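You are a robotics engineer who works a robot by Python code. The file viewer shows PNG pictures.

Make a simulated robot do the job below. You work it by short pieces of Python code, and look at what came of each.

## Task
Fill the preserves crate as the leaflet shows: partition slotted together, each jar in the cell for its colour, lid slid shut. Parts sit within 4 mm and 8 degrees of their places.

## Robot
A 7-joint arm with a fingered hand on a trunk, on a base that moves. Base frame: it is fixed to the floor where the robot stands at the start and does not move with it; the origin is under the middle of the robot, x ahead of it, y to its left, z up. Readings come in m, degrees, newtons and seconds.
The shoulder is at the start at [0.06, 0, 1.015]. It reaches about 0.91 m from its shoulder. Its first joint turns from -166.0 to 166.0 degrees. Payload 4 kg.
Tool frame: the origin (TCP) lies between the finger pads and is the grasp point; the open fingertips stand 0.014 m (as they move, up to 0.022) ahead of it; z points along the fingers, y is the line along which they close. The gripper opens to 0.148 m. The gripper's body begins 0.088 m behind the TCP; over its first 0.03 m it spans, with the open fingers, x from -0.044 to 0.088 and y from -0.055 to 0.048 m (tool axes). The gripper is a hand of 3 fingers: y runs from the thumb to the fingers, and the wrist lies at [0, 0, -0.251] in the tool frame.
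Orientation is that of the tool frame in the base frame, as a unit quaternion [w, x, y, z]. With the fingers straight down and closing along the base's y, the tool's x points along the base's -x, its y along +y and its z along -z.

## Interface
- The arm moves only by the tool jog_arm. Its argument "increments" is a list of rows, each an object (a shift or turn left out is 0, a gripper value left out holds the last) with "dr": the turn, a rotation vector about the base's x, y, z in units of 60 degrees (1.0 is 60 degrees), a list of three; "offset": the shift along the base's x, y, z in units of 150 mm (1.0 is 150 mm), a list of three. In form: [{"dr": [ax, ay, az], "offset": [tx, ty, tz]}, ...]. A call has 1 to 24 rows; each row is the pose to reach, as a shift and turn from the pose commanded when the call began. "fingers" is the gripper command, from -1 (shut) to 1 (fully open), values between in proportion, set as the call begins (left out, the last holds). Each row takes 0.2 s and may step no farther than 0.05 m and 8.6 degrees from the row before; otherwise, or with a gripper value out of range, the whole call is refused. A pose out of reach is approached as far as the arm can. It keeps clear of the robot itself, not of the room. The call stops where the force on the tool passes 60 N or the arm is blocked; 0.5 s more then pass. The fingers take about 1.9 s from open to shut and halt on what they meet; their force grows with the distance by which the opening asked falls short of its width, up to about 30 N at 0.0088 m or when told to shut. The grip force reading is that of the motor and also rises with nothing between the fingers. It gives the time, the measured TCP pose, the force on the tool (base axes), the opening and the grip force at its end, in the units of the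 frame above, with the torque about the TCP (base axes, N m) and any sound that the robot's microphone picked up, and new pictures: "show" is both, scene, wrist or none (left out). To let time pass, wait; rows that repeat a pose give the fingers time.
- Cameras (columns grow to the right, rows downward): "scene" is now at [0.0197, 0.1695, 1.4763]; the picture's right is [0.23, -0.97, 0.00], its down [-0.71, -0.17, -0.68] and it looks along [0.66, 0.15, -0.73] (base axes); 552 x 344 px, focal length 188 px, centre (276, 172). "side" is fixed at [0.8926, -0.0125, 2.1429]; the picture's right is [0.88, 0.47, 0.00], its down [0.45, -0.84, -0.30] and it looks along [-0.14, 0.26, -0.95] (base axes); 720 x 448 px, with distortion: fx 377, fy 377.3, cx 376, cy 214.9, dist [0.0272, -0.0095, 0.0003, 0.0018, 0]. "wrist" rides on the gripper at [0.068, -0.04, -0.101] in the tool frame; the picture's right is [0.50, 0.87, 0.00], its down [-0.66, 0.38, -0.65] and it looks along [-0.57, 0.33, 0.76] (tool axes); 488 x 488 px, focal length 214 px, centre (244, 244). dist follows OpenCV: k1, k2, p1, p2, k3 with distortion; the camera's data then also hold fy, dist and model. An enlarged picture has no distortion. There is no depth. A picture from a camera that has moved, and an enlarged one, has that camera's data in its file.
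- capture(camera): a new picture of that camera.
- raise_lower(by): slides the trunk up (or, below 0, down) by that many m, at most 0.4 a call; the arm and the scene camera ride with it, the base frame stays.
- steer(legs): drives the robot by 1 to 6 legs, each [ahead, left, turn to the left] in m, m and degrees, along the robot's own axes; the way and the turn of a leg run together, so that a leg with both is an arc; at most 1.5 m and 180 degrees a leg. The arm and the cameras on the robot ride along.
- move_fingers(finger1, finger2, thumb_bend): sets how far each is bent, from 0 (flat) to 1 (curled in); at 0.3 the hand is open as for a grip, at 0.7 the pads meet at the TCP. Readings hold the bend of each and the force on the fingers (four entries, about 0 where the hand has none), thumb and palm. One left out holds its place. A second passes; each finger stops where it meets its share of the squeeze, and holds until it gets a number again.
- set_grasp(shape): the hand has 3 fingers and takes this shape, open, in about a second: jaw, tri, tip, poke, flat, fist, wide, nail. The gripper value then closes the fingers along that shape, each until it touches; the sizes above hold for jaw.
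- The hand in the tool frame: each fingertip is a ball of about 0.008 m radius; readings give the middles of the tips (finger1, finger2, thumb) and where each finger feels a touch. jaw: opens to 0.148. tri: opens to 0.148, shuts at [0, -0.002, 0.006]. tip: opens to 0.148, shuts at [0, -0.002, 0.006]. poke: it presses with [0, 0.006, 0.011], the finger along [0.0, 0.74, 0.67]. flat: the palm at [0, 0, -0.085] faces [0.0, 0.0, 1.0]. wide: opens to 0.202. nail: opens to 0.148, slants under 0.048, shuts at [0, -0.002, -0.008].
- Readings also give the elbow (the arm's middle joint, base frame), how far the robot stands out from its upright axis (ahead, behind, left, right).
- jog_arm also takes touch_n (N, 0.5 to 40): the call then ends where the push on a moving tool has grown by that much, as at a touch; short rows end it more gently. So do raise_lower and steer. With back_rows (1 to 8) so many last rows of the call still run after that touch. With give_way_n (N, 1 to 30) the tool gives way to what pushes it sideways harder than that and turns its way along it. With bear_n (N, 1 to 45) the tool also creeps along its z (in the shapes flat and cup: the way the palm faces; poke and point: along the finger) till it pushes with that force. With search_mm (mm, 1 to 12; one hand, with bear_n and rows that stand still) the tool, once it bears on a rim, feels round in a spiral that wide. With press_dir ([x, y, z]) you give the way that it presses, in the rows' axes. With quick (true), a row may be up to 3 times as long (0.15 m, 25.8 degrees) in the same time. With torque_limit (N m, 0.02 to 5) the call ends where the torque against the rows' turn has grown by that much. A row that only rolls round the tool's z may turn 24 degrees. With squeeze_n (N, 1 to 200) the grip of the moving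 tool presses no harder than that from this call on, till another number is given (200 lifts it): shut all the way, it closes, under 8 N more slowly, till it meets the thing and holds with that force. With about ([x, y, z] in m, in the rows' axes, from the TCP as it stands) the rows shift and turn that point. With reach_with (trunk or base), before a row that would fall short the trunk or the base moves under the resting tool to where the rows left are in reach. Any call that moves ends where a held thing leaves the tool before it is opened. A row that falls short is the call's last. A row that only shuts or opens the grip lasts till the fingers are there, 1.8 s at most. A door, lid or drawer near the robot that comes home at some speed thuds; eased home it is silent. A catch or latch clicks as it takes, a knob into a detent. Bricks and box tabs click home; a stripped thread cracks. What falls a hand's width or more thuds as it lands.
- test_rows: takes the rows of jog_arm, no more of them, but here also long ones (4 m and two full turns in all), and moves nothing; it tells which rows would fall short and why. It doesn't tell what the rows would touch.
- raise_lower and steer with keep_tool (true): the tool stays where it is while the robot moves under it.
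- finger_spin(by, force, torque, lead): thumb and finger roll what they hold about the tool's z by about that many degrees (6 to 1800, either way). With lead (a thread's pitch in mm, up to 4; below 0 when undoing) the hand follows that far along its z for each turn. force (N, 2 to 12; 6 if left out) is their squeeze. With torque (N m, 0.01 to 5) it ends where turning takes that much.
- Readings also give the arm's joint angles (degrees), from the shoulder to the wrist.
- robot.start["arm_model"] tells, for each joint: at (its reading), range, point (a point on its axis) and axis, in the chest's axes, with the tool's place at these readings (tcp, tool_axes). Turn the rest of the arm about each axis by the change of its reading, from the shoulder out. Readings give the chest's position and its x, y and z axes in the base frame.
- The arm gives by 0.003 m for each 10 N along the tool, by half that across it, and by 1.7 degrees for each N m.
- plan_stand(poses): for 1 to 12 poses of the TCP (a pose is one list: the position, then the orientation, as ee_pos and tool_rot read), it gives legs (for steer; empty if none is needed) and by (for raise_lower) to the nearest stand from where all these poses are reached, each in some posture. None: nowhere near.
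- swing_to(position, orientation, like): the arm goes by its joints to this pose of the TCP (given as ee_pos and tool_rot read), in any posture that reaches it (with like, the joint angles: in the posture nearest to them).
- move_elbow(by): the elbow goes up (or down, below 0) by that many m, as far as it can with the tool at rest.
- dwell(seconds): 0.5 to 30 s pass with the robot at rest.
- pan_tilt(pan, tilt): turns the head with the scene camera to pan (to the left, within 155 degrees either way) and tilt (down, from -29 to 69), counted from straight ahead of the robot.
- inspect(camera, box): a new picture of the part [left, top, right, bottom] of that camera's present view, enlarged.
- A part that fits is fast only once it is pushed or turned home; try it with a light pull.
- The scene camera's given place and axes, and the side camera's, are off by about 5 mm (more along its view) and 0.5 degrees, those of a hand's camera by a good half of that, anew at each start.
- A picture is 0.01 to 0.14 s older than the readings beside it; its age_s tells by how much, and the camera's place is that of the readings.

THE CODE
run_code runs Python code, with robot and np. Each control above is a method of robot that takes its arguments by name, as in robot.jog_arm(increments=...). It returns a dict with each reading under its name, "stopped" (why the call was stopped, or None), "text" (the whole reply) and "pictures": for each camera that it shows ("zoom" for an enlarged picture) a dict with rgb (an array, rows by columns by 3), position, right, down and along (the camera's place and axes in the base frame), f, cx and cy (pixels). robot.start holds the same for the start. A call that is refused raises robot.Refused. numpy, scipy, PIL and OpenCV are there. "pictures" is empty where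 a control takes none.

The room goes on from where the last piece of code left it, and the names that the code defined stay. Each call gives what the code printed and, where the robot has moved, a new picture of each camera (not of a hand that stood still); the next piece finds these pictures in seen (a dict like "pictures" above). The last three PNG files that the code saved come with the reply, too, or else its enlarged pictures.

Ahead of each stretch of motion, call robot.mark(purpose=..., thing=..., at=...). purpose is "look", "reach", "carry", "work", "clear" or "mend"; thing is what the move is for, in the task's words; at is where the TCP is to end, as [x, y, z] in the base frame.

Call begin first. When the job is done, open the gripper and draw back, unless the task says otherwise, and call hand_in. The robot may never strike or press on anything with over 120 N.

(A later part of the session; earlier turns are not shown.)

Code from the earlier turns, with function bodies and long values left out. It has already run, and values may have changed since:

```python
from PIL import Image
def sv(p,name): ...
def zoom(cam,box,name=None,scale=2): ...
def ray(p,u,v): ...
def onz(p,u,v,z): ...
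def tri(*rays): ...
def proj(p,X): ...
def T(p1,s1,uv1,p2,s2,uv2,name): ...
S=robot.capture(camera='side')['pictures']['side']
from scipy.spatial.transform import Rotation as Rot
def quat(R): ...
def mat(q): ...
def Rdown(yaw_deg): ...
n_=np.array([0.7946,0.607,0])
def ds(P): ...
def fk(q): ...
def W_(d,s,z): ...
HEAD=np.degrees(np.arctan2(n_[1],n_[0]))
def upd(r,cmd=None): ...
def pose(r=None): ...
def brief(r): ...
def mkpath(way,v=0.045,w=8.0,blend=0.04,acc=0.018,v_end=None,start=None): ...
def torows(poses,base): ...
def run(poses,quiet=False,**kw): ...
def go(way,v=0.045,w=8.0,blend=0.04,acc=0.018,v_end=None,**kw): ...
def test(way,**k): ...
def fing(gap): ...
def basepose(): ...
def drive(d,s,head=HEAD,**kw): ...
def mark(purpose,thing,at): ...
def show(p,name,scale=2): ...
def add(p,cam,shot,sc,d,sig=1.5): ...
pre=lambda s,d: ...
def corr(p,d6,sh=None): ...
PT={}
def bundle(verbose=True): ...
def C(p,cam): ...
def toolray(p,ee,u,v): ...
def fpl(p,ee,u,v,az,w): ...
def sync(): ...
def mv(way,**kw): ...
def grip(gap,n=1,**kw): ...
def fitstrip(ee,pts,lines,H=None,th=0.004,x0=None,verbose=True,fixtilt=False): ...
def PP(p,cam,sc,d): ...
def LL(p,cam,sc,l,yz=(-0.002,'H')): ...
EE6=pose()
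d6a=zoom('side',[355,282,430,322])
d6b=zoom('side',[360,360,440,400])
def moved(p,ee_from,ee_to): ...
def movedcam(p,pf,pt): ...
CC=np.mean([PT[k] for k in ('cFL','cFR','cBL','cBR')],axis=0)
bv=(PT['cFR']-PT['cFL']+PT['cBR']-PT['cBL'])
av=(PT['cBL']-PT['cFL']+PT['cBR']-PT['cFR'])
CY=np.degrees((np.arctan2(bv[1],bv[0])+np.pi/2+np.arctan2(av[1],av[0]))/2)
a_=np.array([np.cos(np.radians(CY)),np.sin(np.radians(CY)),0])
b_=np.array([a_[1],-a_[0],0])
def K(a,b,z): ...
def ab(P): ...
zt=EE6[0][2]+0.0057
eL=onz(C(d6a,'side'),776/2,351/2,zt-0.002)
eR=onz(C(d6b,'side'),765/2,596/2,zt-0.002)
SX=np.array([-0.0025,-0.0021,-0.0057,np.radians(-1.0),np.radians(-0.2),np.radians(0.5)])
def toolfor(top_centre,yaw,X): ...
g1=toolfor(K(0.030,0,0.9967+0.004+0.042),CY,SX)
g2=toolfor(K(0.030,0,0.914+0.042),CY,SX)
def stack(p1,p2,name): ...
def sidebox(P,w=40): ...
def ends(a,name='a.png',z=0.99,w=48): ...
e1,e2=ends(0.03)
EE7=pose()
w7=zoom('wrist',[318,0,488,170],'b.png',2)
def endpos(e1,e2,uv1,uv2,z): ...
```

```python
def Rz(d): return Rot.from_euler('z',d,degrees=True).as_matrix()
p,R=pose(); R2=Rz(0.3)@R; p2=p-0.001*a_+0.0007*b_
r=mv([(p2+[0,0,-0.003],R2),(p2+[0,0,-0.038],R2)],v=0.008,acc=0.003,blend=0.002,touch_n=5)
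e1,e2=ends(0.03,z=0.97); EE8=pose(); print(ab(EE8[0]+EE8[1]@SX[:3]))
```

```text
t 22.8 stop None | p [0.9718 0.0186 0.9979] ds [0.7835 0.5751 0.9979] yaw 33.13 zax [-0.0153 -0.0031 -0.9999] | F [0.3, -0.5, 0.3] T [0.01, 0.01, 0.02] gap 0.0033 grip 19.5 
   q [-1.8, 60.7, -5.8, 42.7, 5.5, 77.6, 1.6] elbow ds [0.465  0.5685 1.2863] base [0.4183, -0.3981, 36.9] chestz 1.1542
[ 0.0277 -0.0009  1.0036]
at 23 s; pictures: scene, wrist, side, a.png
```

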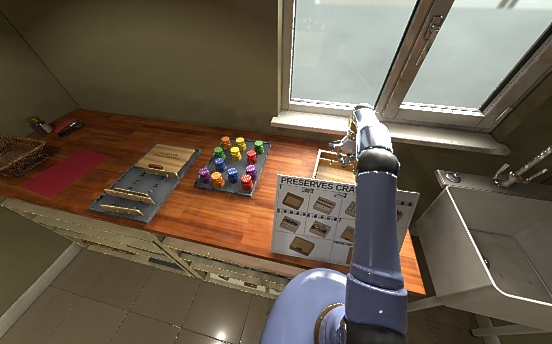

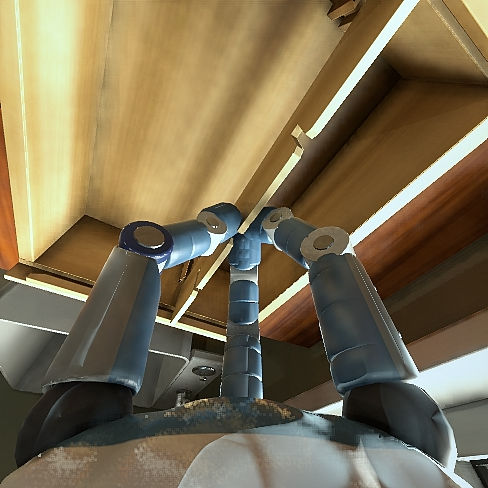

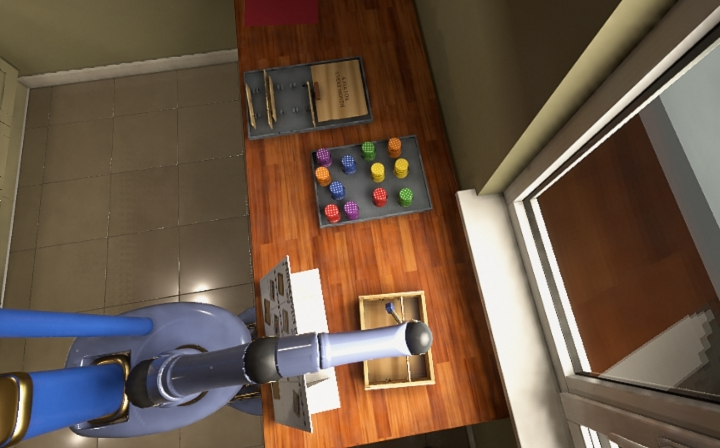

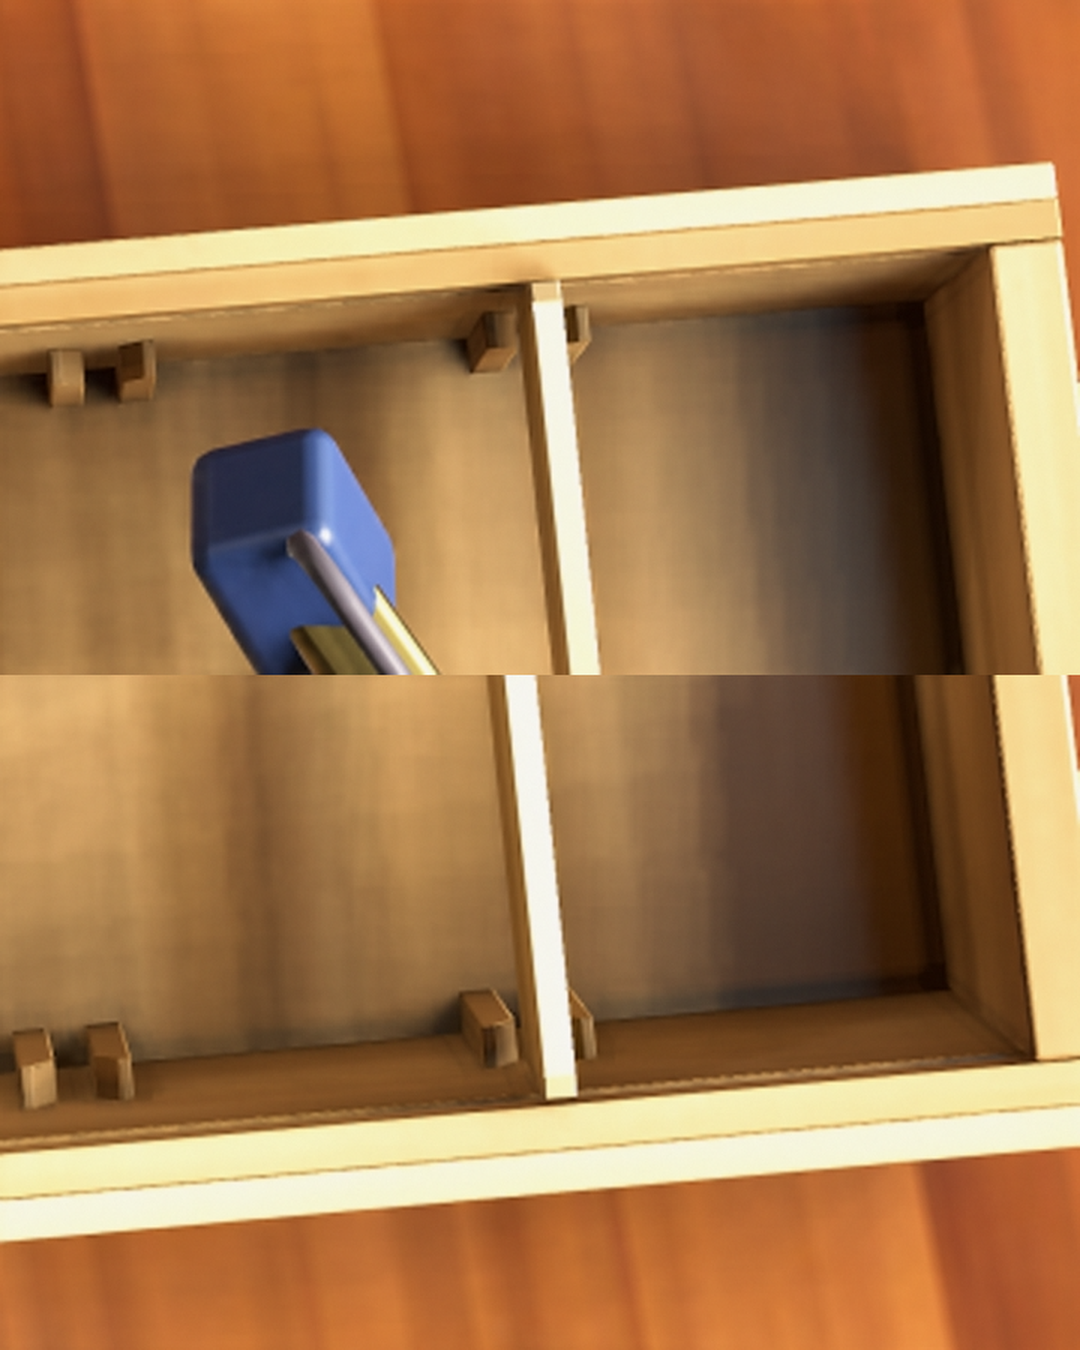

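```python
endpos(e1,e2,(546,281),(562,1098),1.0016)
p,R=pose()
r=mv([(p+[0,0,-0.050]+0.0003*a_,R)],v=0.005,acc=0.003,v_end=0.0015,touch_n=5)
e1,e2=ends(0.03,z=0.95); EE9=pose(); print(ab(EE9[0]+EE9[1]@SX[:3])); print(r['text'][:200])
```

```text
L [  28.378  -117.3961 1001.6   ] R [  28.5109  116.6296 1001.6   ] mid [28.4444 -0.3832] yaw err deg 0.032539998606408105 len 0.23402578863623777
t 26.0 stop stopped in row 12: the force on the tool changed by as much as was asked; the commanded pose now lies on the row's line, as far along as the tool got | p [0.9744 0.0189 0.9511] ds [0.7857 0.5764 0.9511] yaw 33.13 zax [-0.0153 -0.0031 -0.9999] | F [0.2, -0.4, 0.9] T [0.01, 0.05, 0.0] gap 0.0035 grip 19.7 
   q [-1.8, 63.8, -5.5, 44.9, 5.6, 72.3, 1.5] elbow ds [0.4704 0.5669 1.2704] base [0.4183, -0.3981, 36.9] chestz 1.1542
[0.0301 0.0002 0.9568]
time: 26.0
ee_pos: [0.9744, 0.0189, 0.9511]
tool_rot: [-0.006, 0.476, 0.879, -0.005]
force: [0.2, -0.4, 0.9]
wrist_torque: [0.01, 0.05, 0.0]
finger_gap: 0.0035
grip_force: 19.7
shape: jaw
bend: [0.71,
at 26 s; pictures: scene, wrist, side, a.png
```

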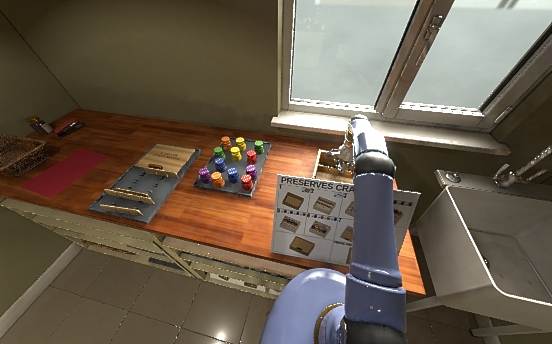

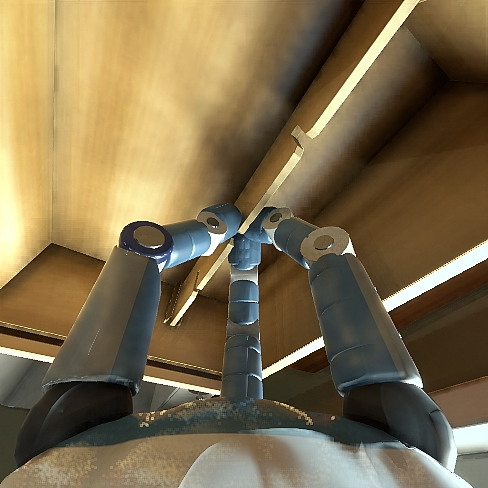

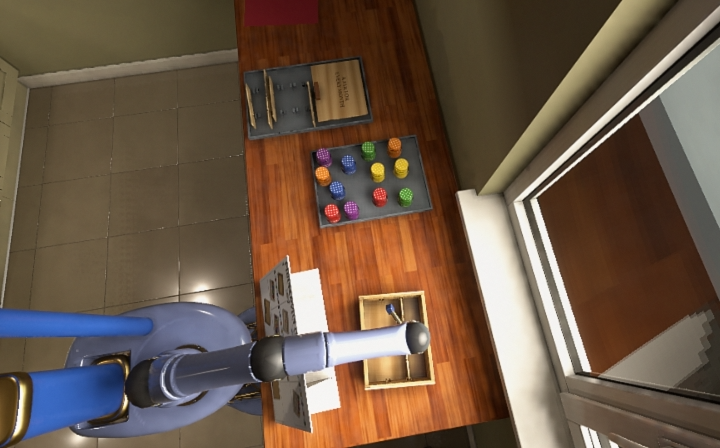

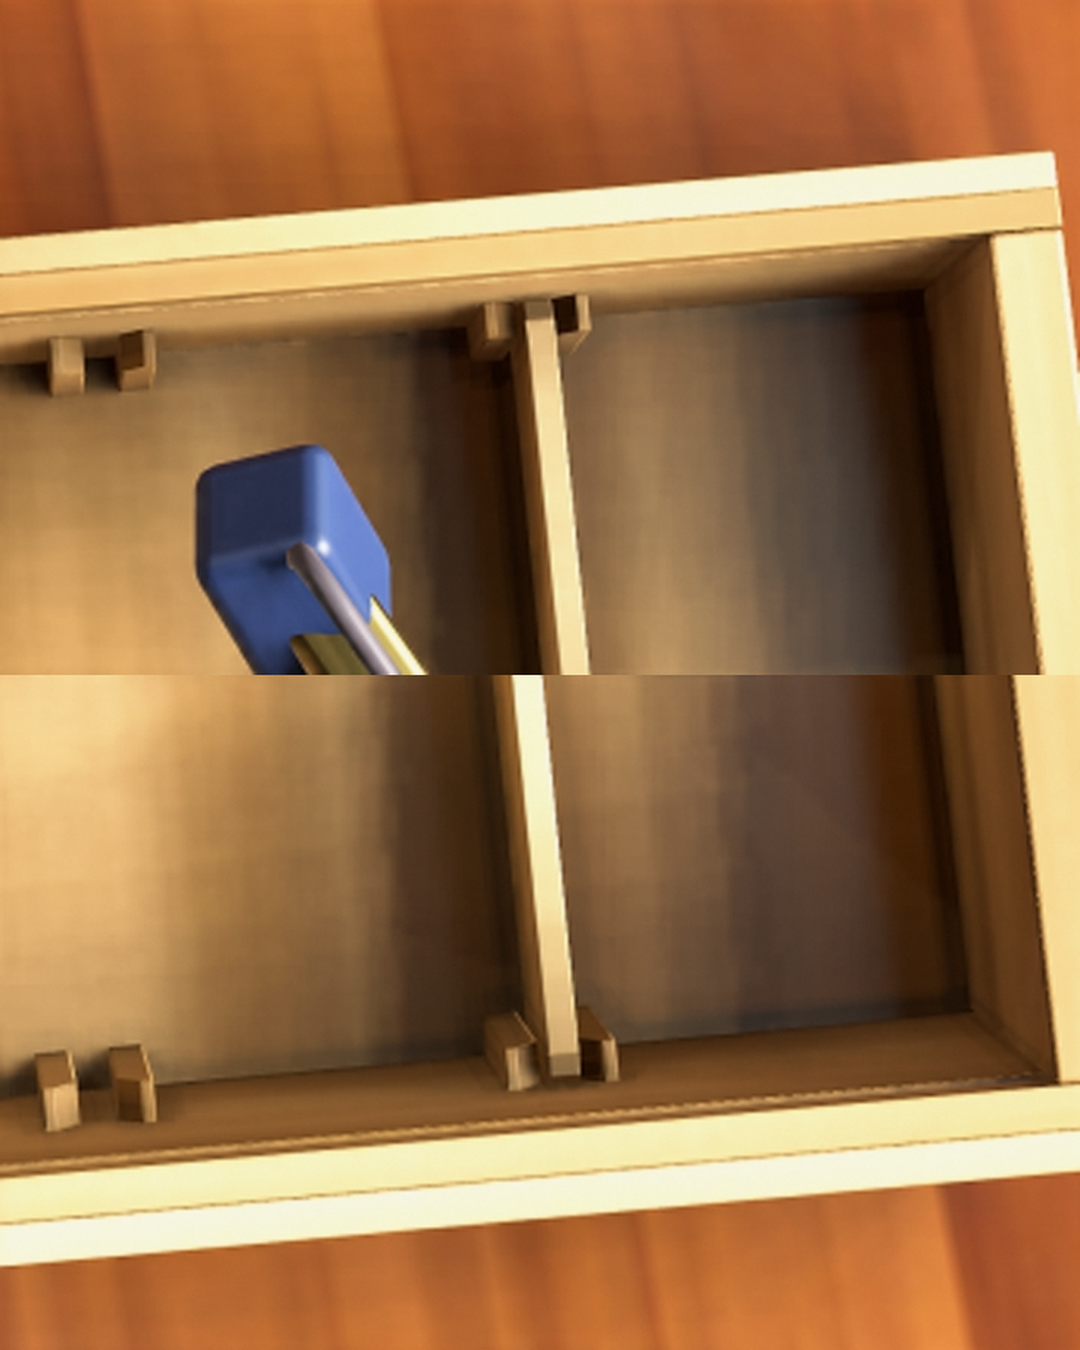

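```python
p,R=pose()
up=K(0.0,0,1.04)
mark('clear','long partition strip',up)
r=grip(0.016)
r=mv([(p+[0,0,0.04],R),(up,Rz(20)@Rdown(CY))],v=0.03,acc=0.012,blend=0.02)
sync(); test([(K(-0.03,0,1.04),Rdown(CY+100)),(K(-0.032,0,1.04),Rdown(CY+180)),(K(-0.032,0,0.951),Rdown(CY+180))])
sc=C(robot.capture(camera='scene')['pictures']['scene'],'scene')
for uv in [(478,328),(540,336),(424,292),(432,305)]: print(uv,ds(onz(sc,*uv,0.02)))
```

```text
t 27.5 stop None | p [0.9741 0.0184 0.9508] ds [0.7852 0.5767 0.9508] yaw 33.13 zax [-0.0153 -0.0031 -0.9999] | F [-1.0, 0.0, -0.6] T [0.0, -0.02, 0.01] gap 0.015 grip 0.1 
   q [-1.8, 63.6, -5.5, 45.3, 5.6, 72.0, 1.4] elbow ds [0.4674 0.5644 1.2711] base [0.4183, -0.3981, 36.9] chestz 1.1542
   tips [[0.0127, 0.0082, 0.0053], [-0.0142, 0.0081, 0.0059], [-0.0001, -0.0156, 0.0061]] ff [0.0, 0.0, 0.0, 0.0, 0.0, 0.0]
t 29.1 stop None | p [ 0.9483 -0.0014  1.0412] ds [0.7527 0.5767 1.0412] yaw 52.80 zax [ 0.0038 -0.0013 -1.    ] | F [-0.4, 0.7, 0.8] T [-0.01, -0.01, -0.02] gap 0.0152 grip 0.1 
   q [-1.0, 49.1, -2.4, 56.9, 1.7, 73.8, -16.8] elbow ds [0.433  0.5696 1.3468] base [0.4183, -0.3981, 36.9] chestz 1.1542
24 every row is in reach
fingertips at the last pose, as now bent (base frame): [[0.922, -0.033, 0.945], [0.907, -0.01, 0.945], [0.935, -0.009, 0.945]]
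(478, 328) [0.4823 1.6611 0.02  ]
(540, 336) [0.524  2.0247 0.02  ]
(424, 292) [0.6247 1.3803 0.02  ]
(432, 305) [0.5523 1.4109 0.02  ]
at 29 s; pictures: scene, wrist, side
```

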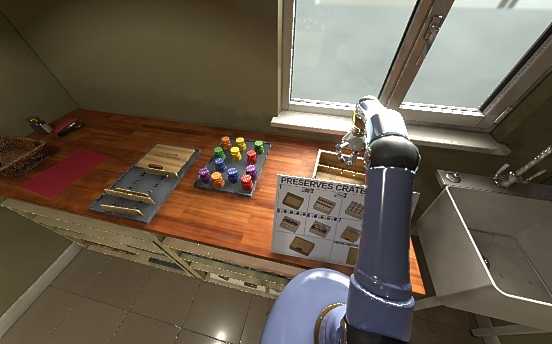

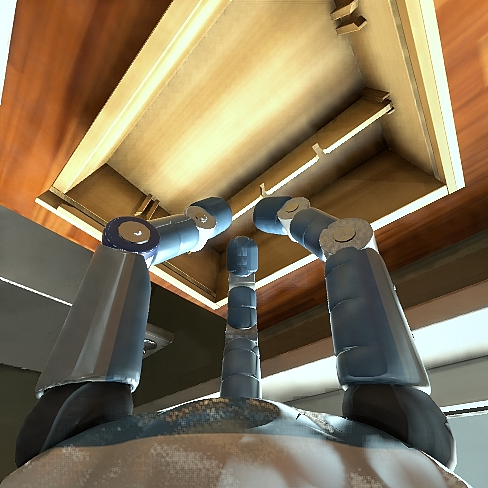

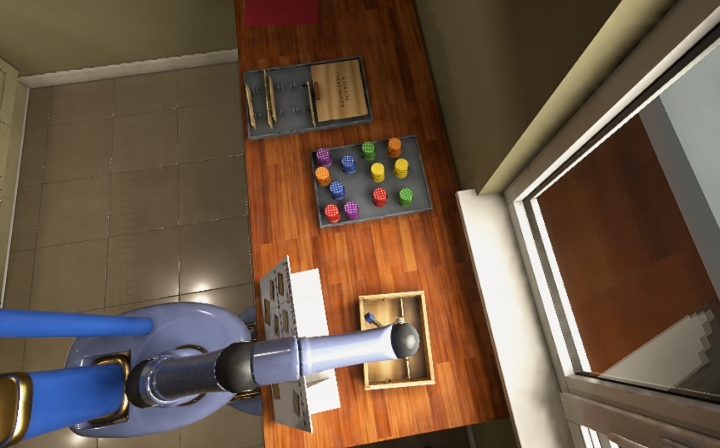

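```python
P=W_(0.4385,-0.4365,0.985); RF=Rdown(HEAD+180)
mark('reach','second long partition strip',W_(0.4385,-0.4365,0.948))
r=drive(0.08,0.04)
sync(); way=[(W_(0.52,-0.30,1.05),Rdown(HEAD+130)),(P+[0,0,0.03],RF),(P,RF)]
t=test(way)
if 'every row' in t['text']:
    r=mv(way,blend=0.05,fingers=fing(0.022),v_end=0.01)
    w10=zoom('wrist',[150,110,350,310],'a.png',2); EE10=pose(); print(r['fingertips'])
```

```text
t 32.7 stop None | p [0.6185 0.4098 1.0411] ds [0.7402 0.0498 1.0411] yaw 52.91 zax [ 0.0019 -0.0006 -1.    ] | F [0.0, 0.0, 0.5] T [-0.02, -0.01, -0.02] gap 0.0152 grip 0.1 
   q [-1.0, 49.3, -2.5, 56.6, 1.8, 74.0, -16.7] elbow ds [0.4213 0.044  1.3427] base [0.0915, 0.0111, 37.2] chestz 1.1547
   base ds [0.0794 0.0467 0.    ] chest ds [0.0815 0.0453 1.1547]
23 every row is in reach
fingertips at the last pose, as now bent (base frame): [[0.086, 0.597, 0.979], [0.069, 0.62, 0.979], [0.097, 0.623, 0.979]]
t 37.9 stop None | p [0.0825 0.6132 0.9838] ds [ 0.4378 -0.4372  0.9838] yaw -142.57 zax [ 0.0018 -0.0054 -1.    ] | F [0.5, -0.1, -0.2] T [0.0, -0.04, 0.02] gap 0.0219 grip 0.1 
   q [-38.6, 51.0, 35.2, 72.9, -29.6, 65.2, -103.9] elbow ds [ 0.3446 -0.1449  1.3411] base [0.0918, 0.0108, 37.2] chestz 1.1535
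[[0.0172, 0.0088, 0.0061], [-0.0174, 0.0109, 0.0062], [-0.0005, -0.0189, 0.007]]
at 38 s; pictures: scene, wrist, side, a.png
```

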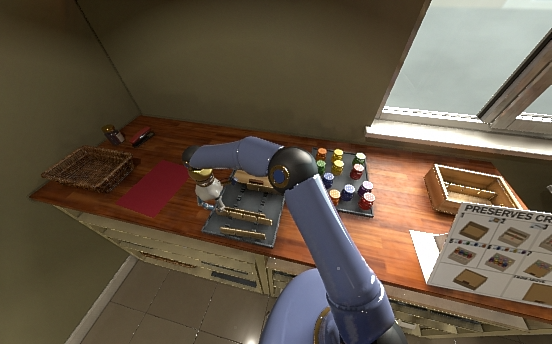

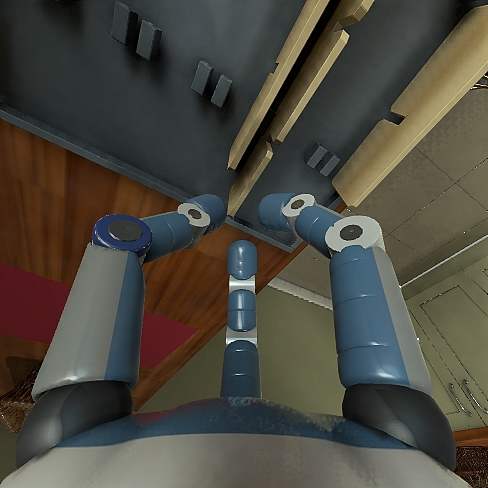

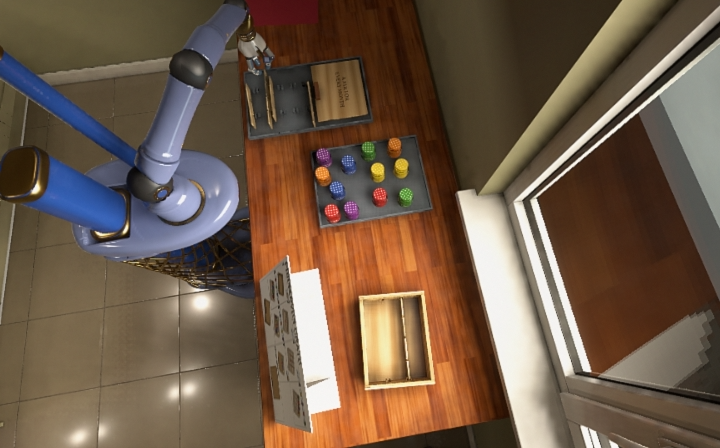

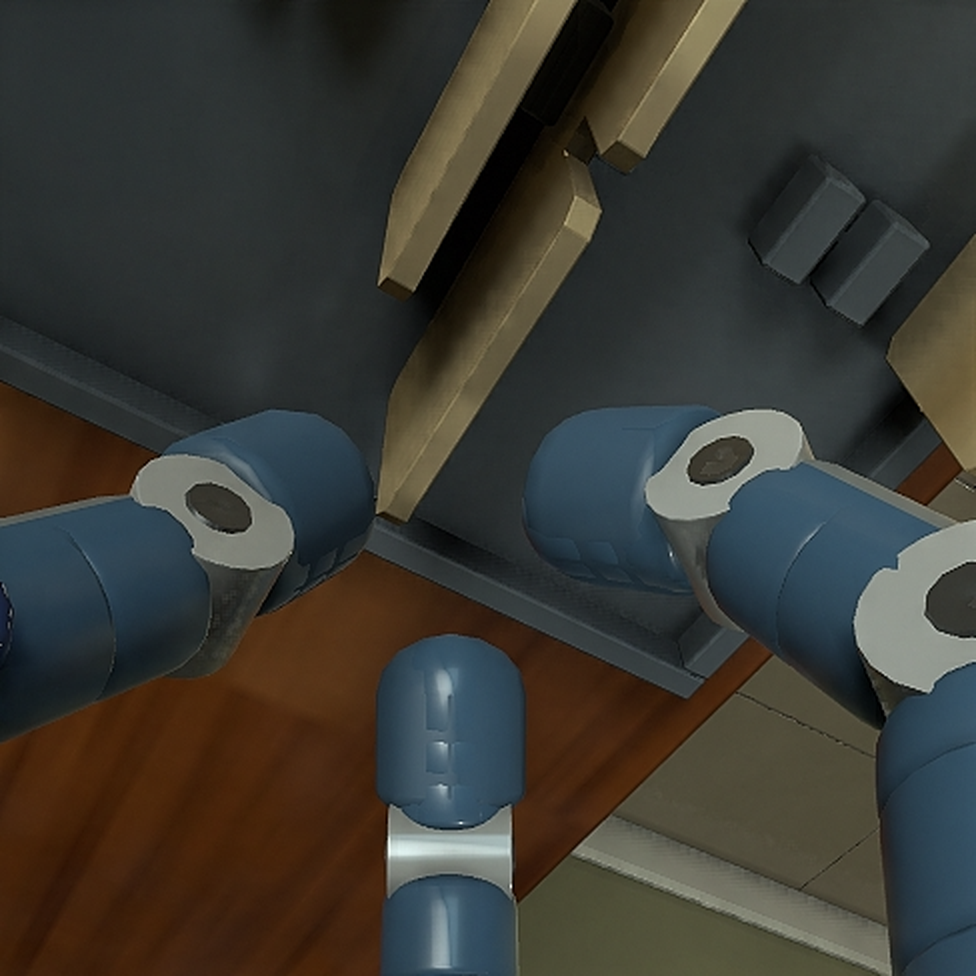

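```python
def wz(p,uv,z,sc=2): return onz(C(p,'wrist'),uv[0]/sc,uv[1]/sc,z)
for k,uv in dict(L1a0=(393,513),L1a1=(576,233),L1b0=(629,145),S2a=(397,282)).items():
    X=wz(w10,uv,0.9528); print(k,ds(X),ds(PT[k]),EE10[1].T@(X-EE10[0]))
add(w10,'wrist',10,2,dict(L1a0=(393,513),L1a1=(576,233),L1b0=(629,145),S2a=(397,282)),3)
add(w7,'wrist',7,2,dict(cBL=(912,381),iBLt=(733,441),iBLf=(320,412)),2.5)
s=bundle()
for k in ('L1a0','L1a1','L1b0','S2a'): print(k,ds(PT[k]),EE10[1].T@(PT[k]-EE10[0]))
```

```text
L1a0 [ 0.4401 -0.4482  0.9528] [ 0.4414 -0.4505  0.9508] [-0.0112 -0.0024  0.0309]
L1a1 [ 0.4396 -0.4007  0.9528] [ 0.4411 -0.4017  0.9527] [ 0.0363 -0.0019  0.0312]
L1b0 [ 0.44   -0.3892  0.9528] [ 0.4412 -0.3898  0.9518] [ 0.0478 -0.0022  0.0313]
S2a [ 0.4559 -0.4172  0.9528] [ 0.4573 -0.4172  0.9531] [ 0.0199 -0.0181  0.0311]
rms 0.39173811765571787
wrist [1.298  1.2969 1.7417] [-0.021  -0.1611 -0.1603] sd [0.5 0.7 1. ] [0.09 0.1  0.1 ]
scene [3.5988 5.6279 1.6369] [ 0.1219 -0.0867  0.3152] sd [1.6 1.9 1.4] [0.14 0.12 0.11]
side [-0.9203  1.2869 -3.9489] [0.1444 0.0587 0.3089] sd [2.4 2.6 1.9] [0.12 0.11 0.06]
('scene', 0) [-0.1 -0.2 -0.2] [-0.02  0.01  0.  ]
('scene', 1) [-0.  0. -0.] [-0.    0.01 -0.02]
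('scene', 2) [-0.   0.1  0.1] [ 0.04 -0.    0.01]
('wrist', 1) [-0.3  0.2  0.2] [0.05 0.02 0.02]
('wrist', 2) [ 0.1  0.8 -0.4] [-0.01 -0.02  0.03]
('wrist', 3) [ 0.  -0.6  0.5] [-0.04 -0.02 -0.01]
('wrist', 5) [-0.3 -0.2 -0.7] [-0.    0.02 -0.09]
('wrist', 6) [0.1 0.  0.3] [-0.01  0.08  0.06]
('wrist', 7) [0.4 0.3 0. ] [ 0.05 -0.01 -0.01]
('wrist', 10) [0.3 0.5 0. ] [ 0.02 -0.01 -0.01]
  out ('wrist', 2, 'tip2_1') [ 0.3 -2.4]
L1a0 [ 0.4408 -0.4499  0.9512] [-0.0129 -0.0031  0.0325]
L1a1 [ 0.4406 -0.4011  0.9531] [ 0.0359 -0.0029  0.0309]
L1b0 [ 0.4407 -0.3897  0.9518] [ 0.0473 -0.003   0.0322]
S2a [ 0.4569 -0.4174  0.9529] [ 0.0196 -0.0192  0.0309]
at 38 s; pictures: none, as the robot has not moved
```

```python
p,R=pose()
P=p+R@np.array([0.0022,-0.0002,0]); P[2]=0.947
r=mv([(P+[0,0,0.02],RF),(P,RF)],v=0.012,acc=0.006,v_end=0.004,blend=0.01)
r=grip(0,n=3,squeeze_n=28); print(r.get('touch'))
w11=zoom('wrist',[150,110,350,310],'a.png',2); EE11=pose()
```

```text
t 39.2 stop None | p [0.0852 0.6109 0.9479] ds [ 0.4385 -0.4337  0.9479] yaw -142.57 zax [-0.0045  0.0044 -1.    ] | F [-0.8, 0.7, -0.3] T [-0.01, -0.01, 0.01] gap 0.0219 grip 0.0 
   q [-38.4, 53.3, 34.2, 75.5, -30.9, 60.1, -103.1] elbow ds [ 0.3519 -0.1463  1.3293] base [0.0918, 0.0108, 37.2] chestz 1.1535
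t 40.7 stop None | p [0.0853 0.611  0.948 ] ds [ 0.4387 -0.4337  0.948 ] yaw -142.57 zax [-0.0045  0.0044 -1.    ] | F [-0.1, 0.4, -0.2] T [-0.02, -0.01, 0.0] gap 0.0026 grip 27.9 
   q [-38.4, 53.3, 34.2, 75.5, -30.9, 60.1, -103.1] elbow ds [ 0.3527 -0.1488  1.331 ] base [0.0918, 0.0108, 37.2] chestz 1.1534
   tips [[0.0042, 0.0045, 0.0045], [-0.0062, 0.006, 0.0039], [-0.0003, -0.0097, 0.006]] ff [0.0, 0.1, 0.0, 0.0, 27.0, 0.1]
[None, None, [0.001, -0.0041, 0.006]]
at 41 s; pictures: scene, wrist, side, a.png
```

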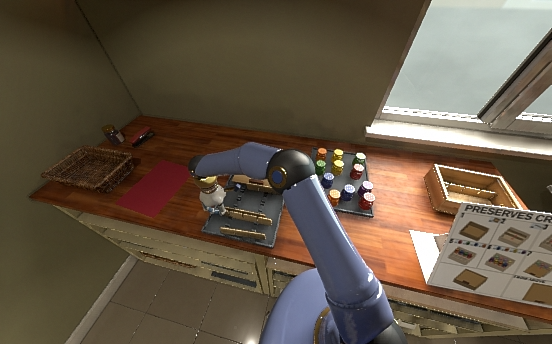

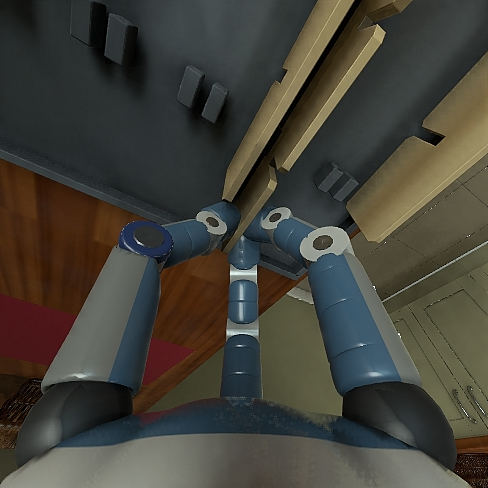

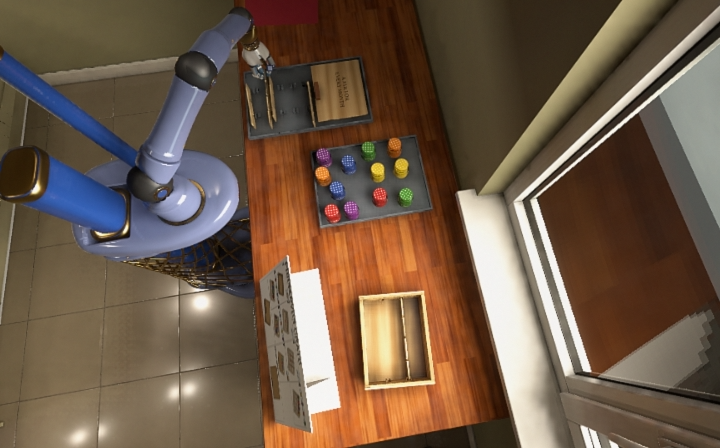

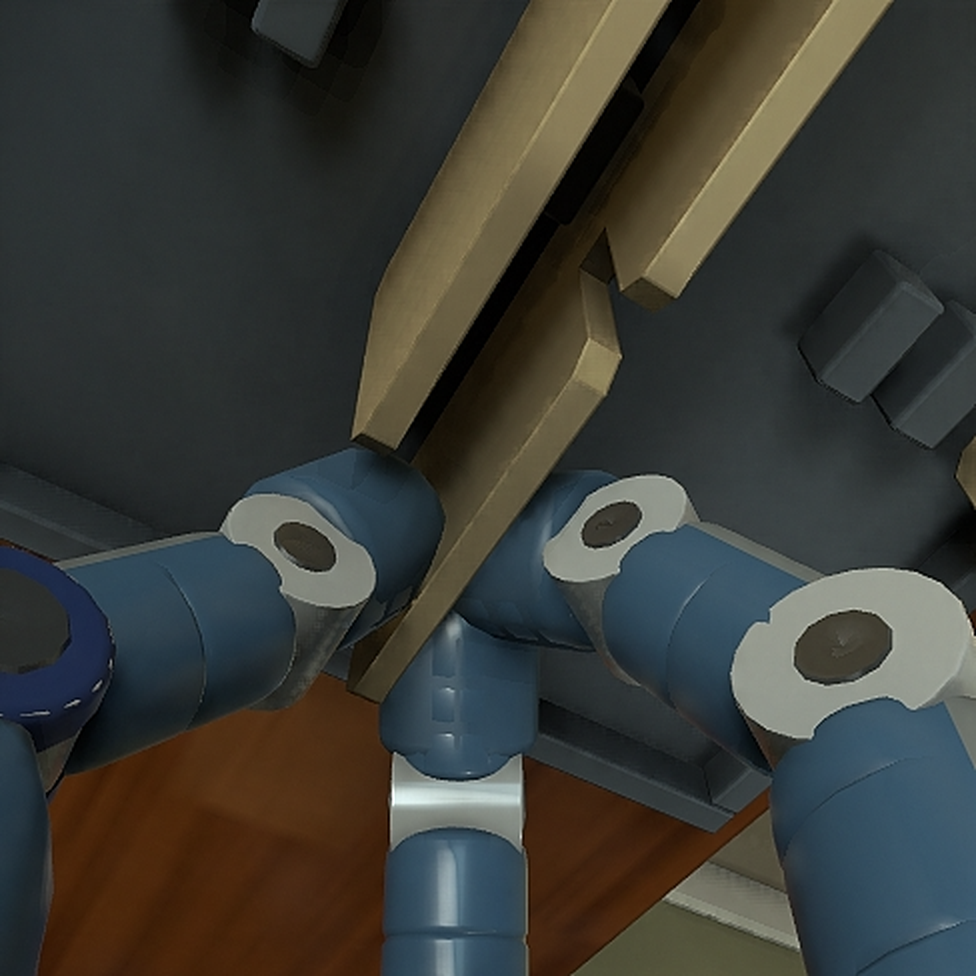

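```python
mark('carry','second long partition strip',W_(0.5327,-0.4337,0.948))
p,R=pose()
r=mv([(p+[0,0,0.009],R)],v=0.006,acc=0.003)
w12=zoom('wrist',[150,110,350,310],'a.png',2); EE12=pose()
d12=zoom('side',[240,62,325,135],'b.png',1.7)
```

```text
t 41.6 stop None | p [0.0841 0.6117 0.9573] ds [ 0.4381 -0.435   0.9573] yaw -142.57 zax [-0.0045  0.0044 -1.    ] | F [0.3, -0.7, -0.2] T [0.0, 0.02, 0.0] gap 0.0026 grip 28.1 
   q [-38.3, 52.6, 34.5, 75.2, -30.6, 61.0, -103.3] elbow ds [ 0.3515 -0.1485  1.3333] base [0.0918, 0.0108, 37.2] chestz 1.1534
at 42 s; pictures: scene, wrist, side, a.png, b.png
```

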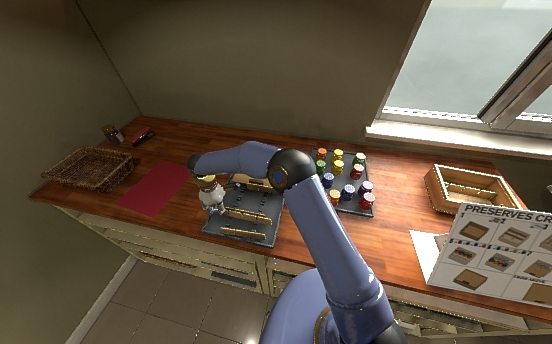

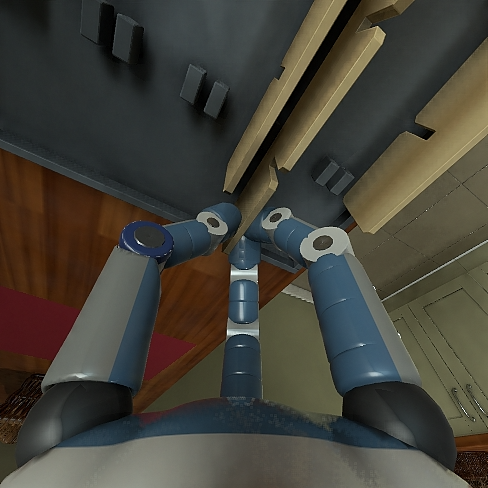

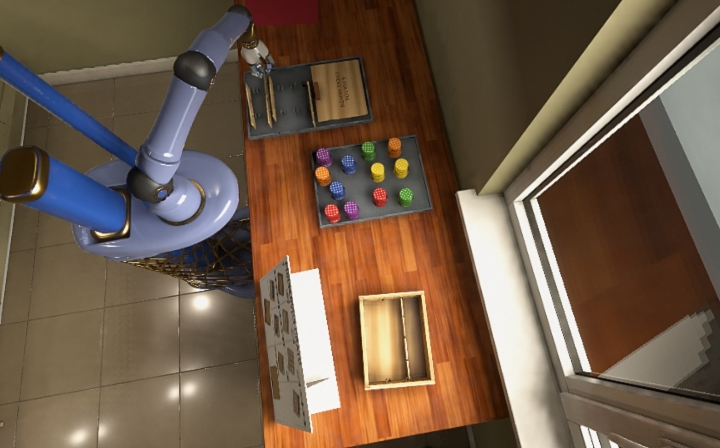

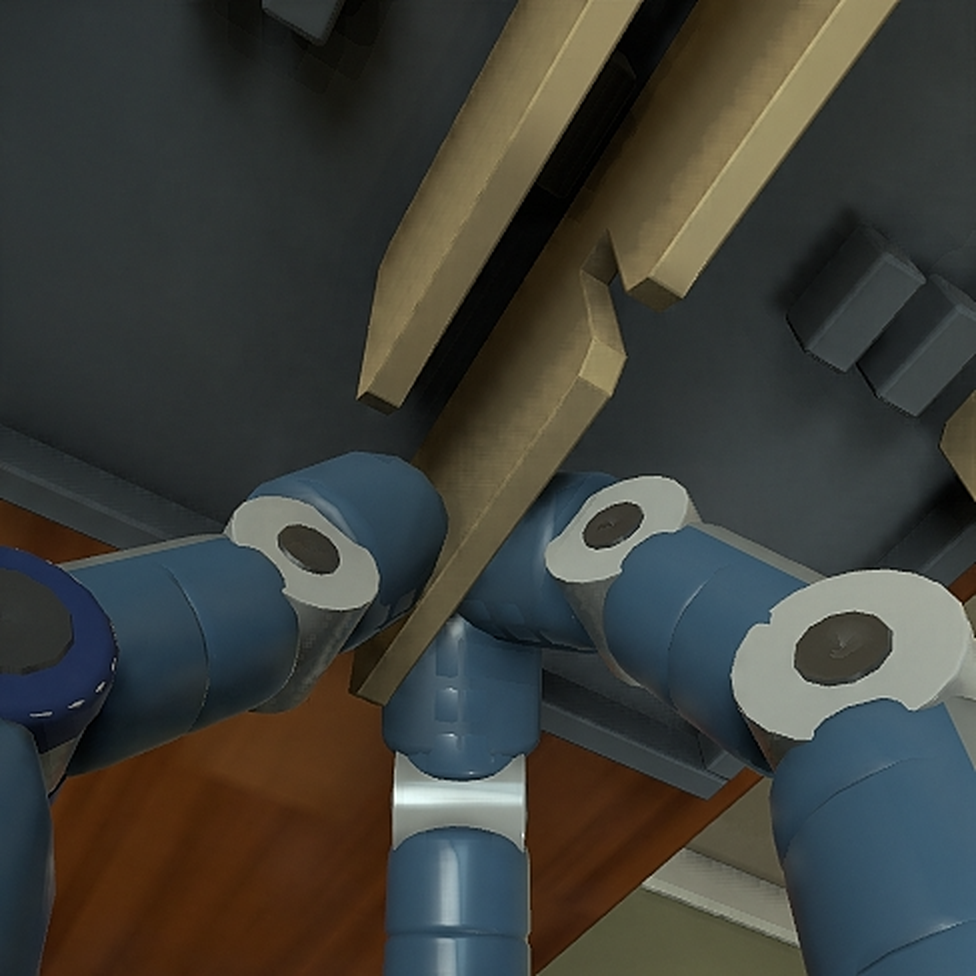

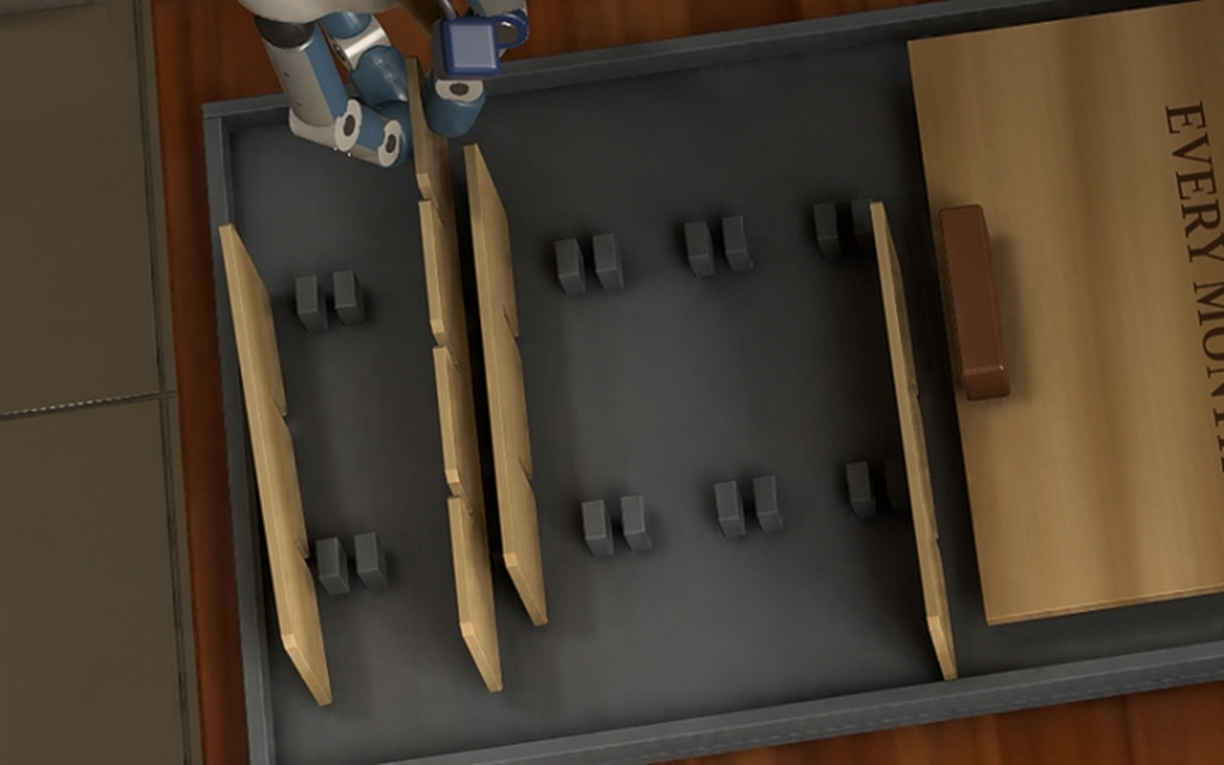

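```python
p,R=pose()
Q=W_(0.5322,-0.430,0.948+0.017)
way=[(p+[0,0,0.012],R),(p-0.003*n_+[0,0,0.06],R),(Q+[0,0,0.052],R),(Q,R)]
r=mv(way,v=0.022,acc=0.006,blend=0.016,v_end=0.006)
w13=zoom('wrist',[215,0,435,220],'a.png',2); EE13=pose()
d13=zoom('side',[265,62,325,125],'b.png',1.7)
s13=zoom('scene',[200,165,290,225],'c.png',2)
```

```text
t 44.8 stop None | p [0.1619 0.6666 0.9663] ds [ 0.5333 -0.4314  0.9663] yaw -142.57 zax [-0.0045  0.0044 -1.    ] | F [-0.6, 0.3, -0.1] T [0.0, 0.01, -0.02] gap 0.0026 grip 27.6 
   q [-35.9, 61.3, 33.7, 54.5, -30.5, 71.3, -115.8] elbow ds [ 0.3807 -0.153   1.2876] base [0.0918, 0.0108, 37.2] chestz 1.1535
at 45 s; pictures: scene, wrist, side, a.png, b.png, c.png
```

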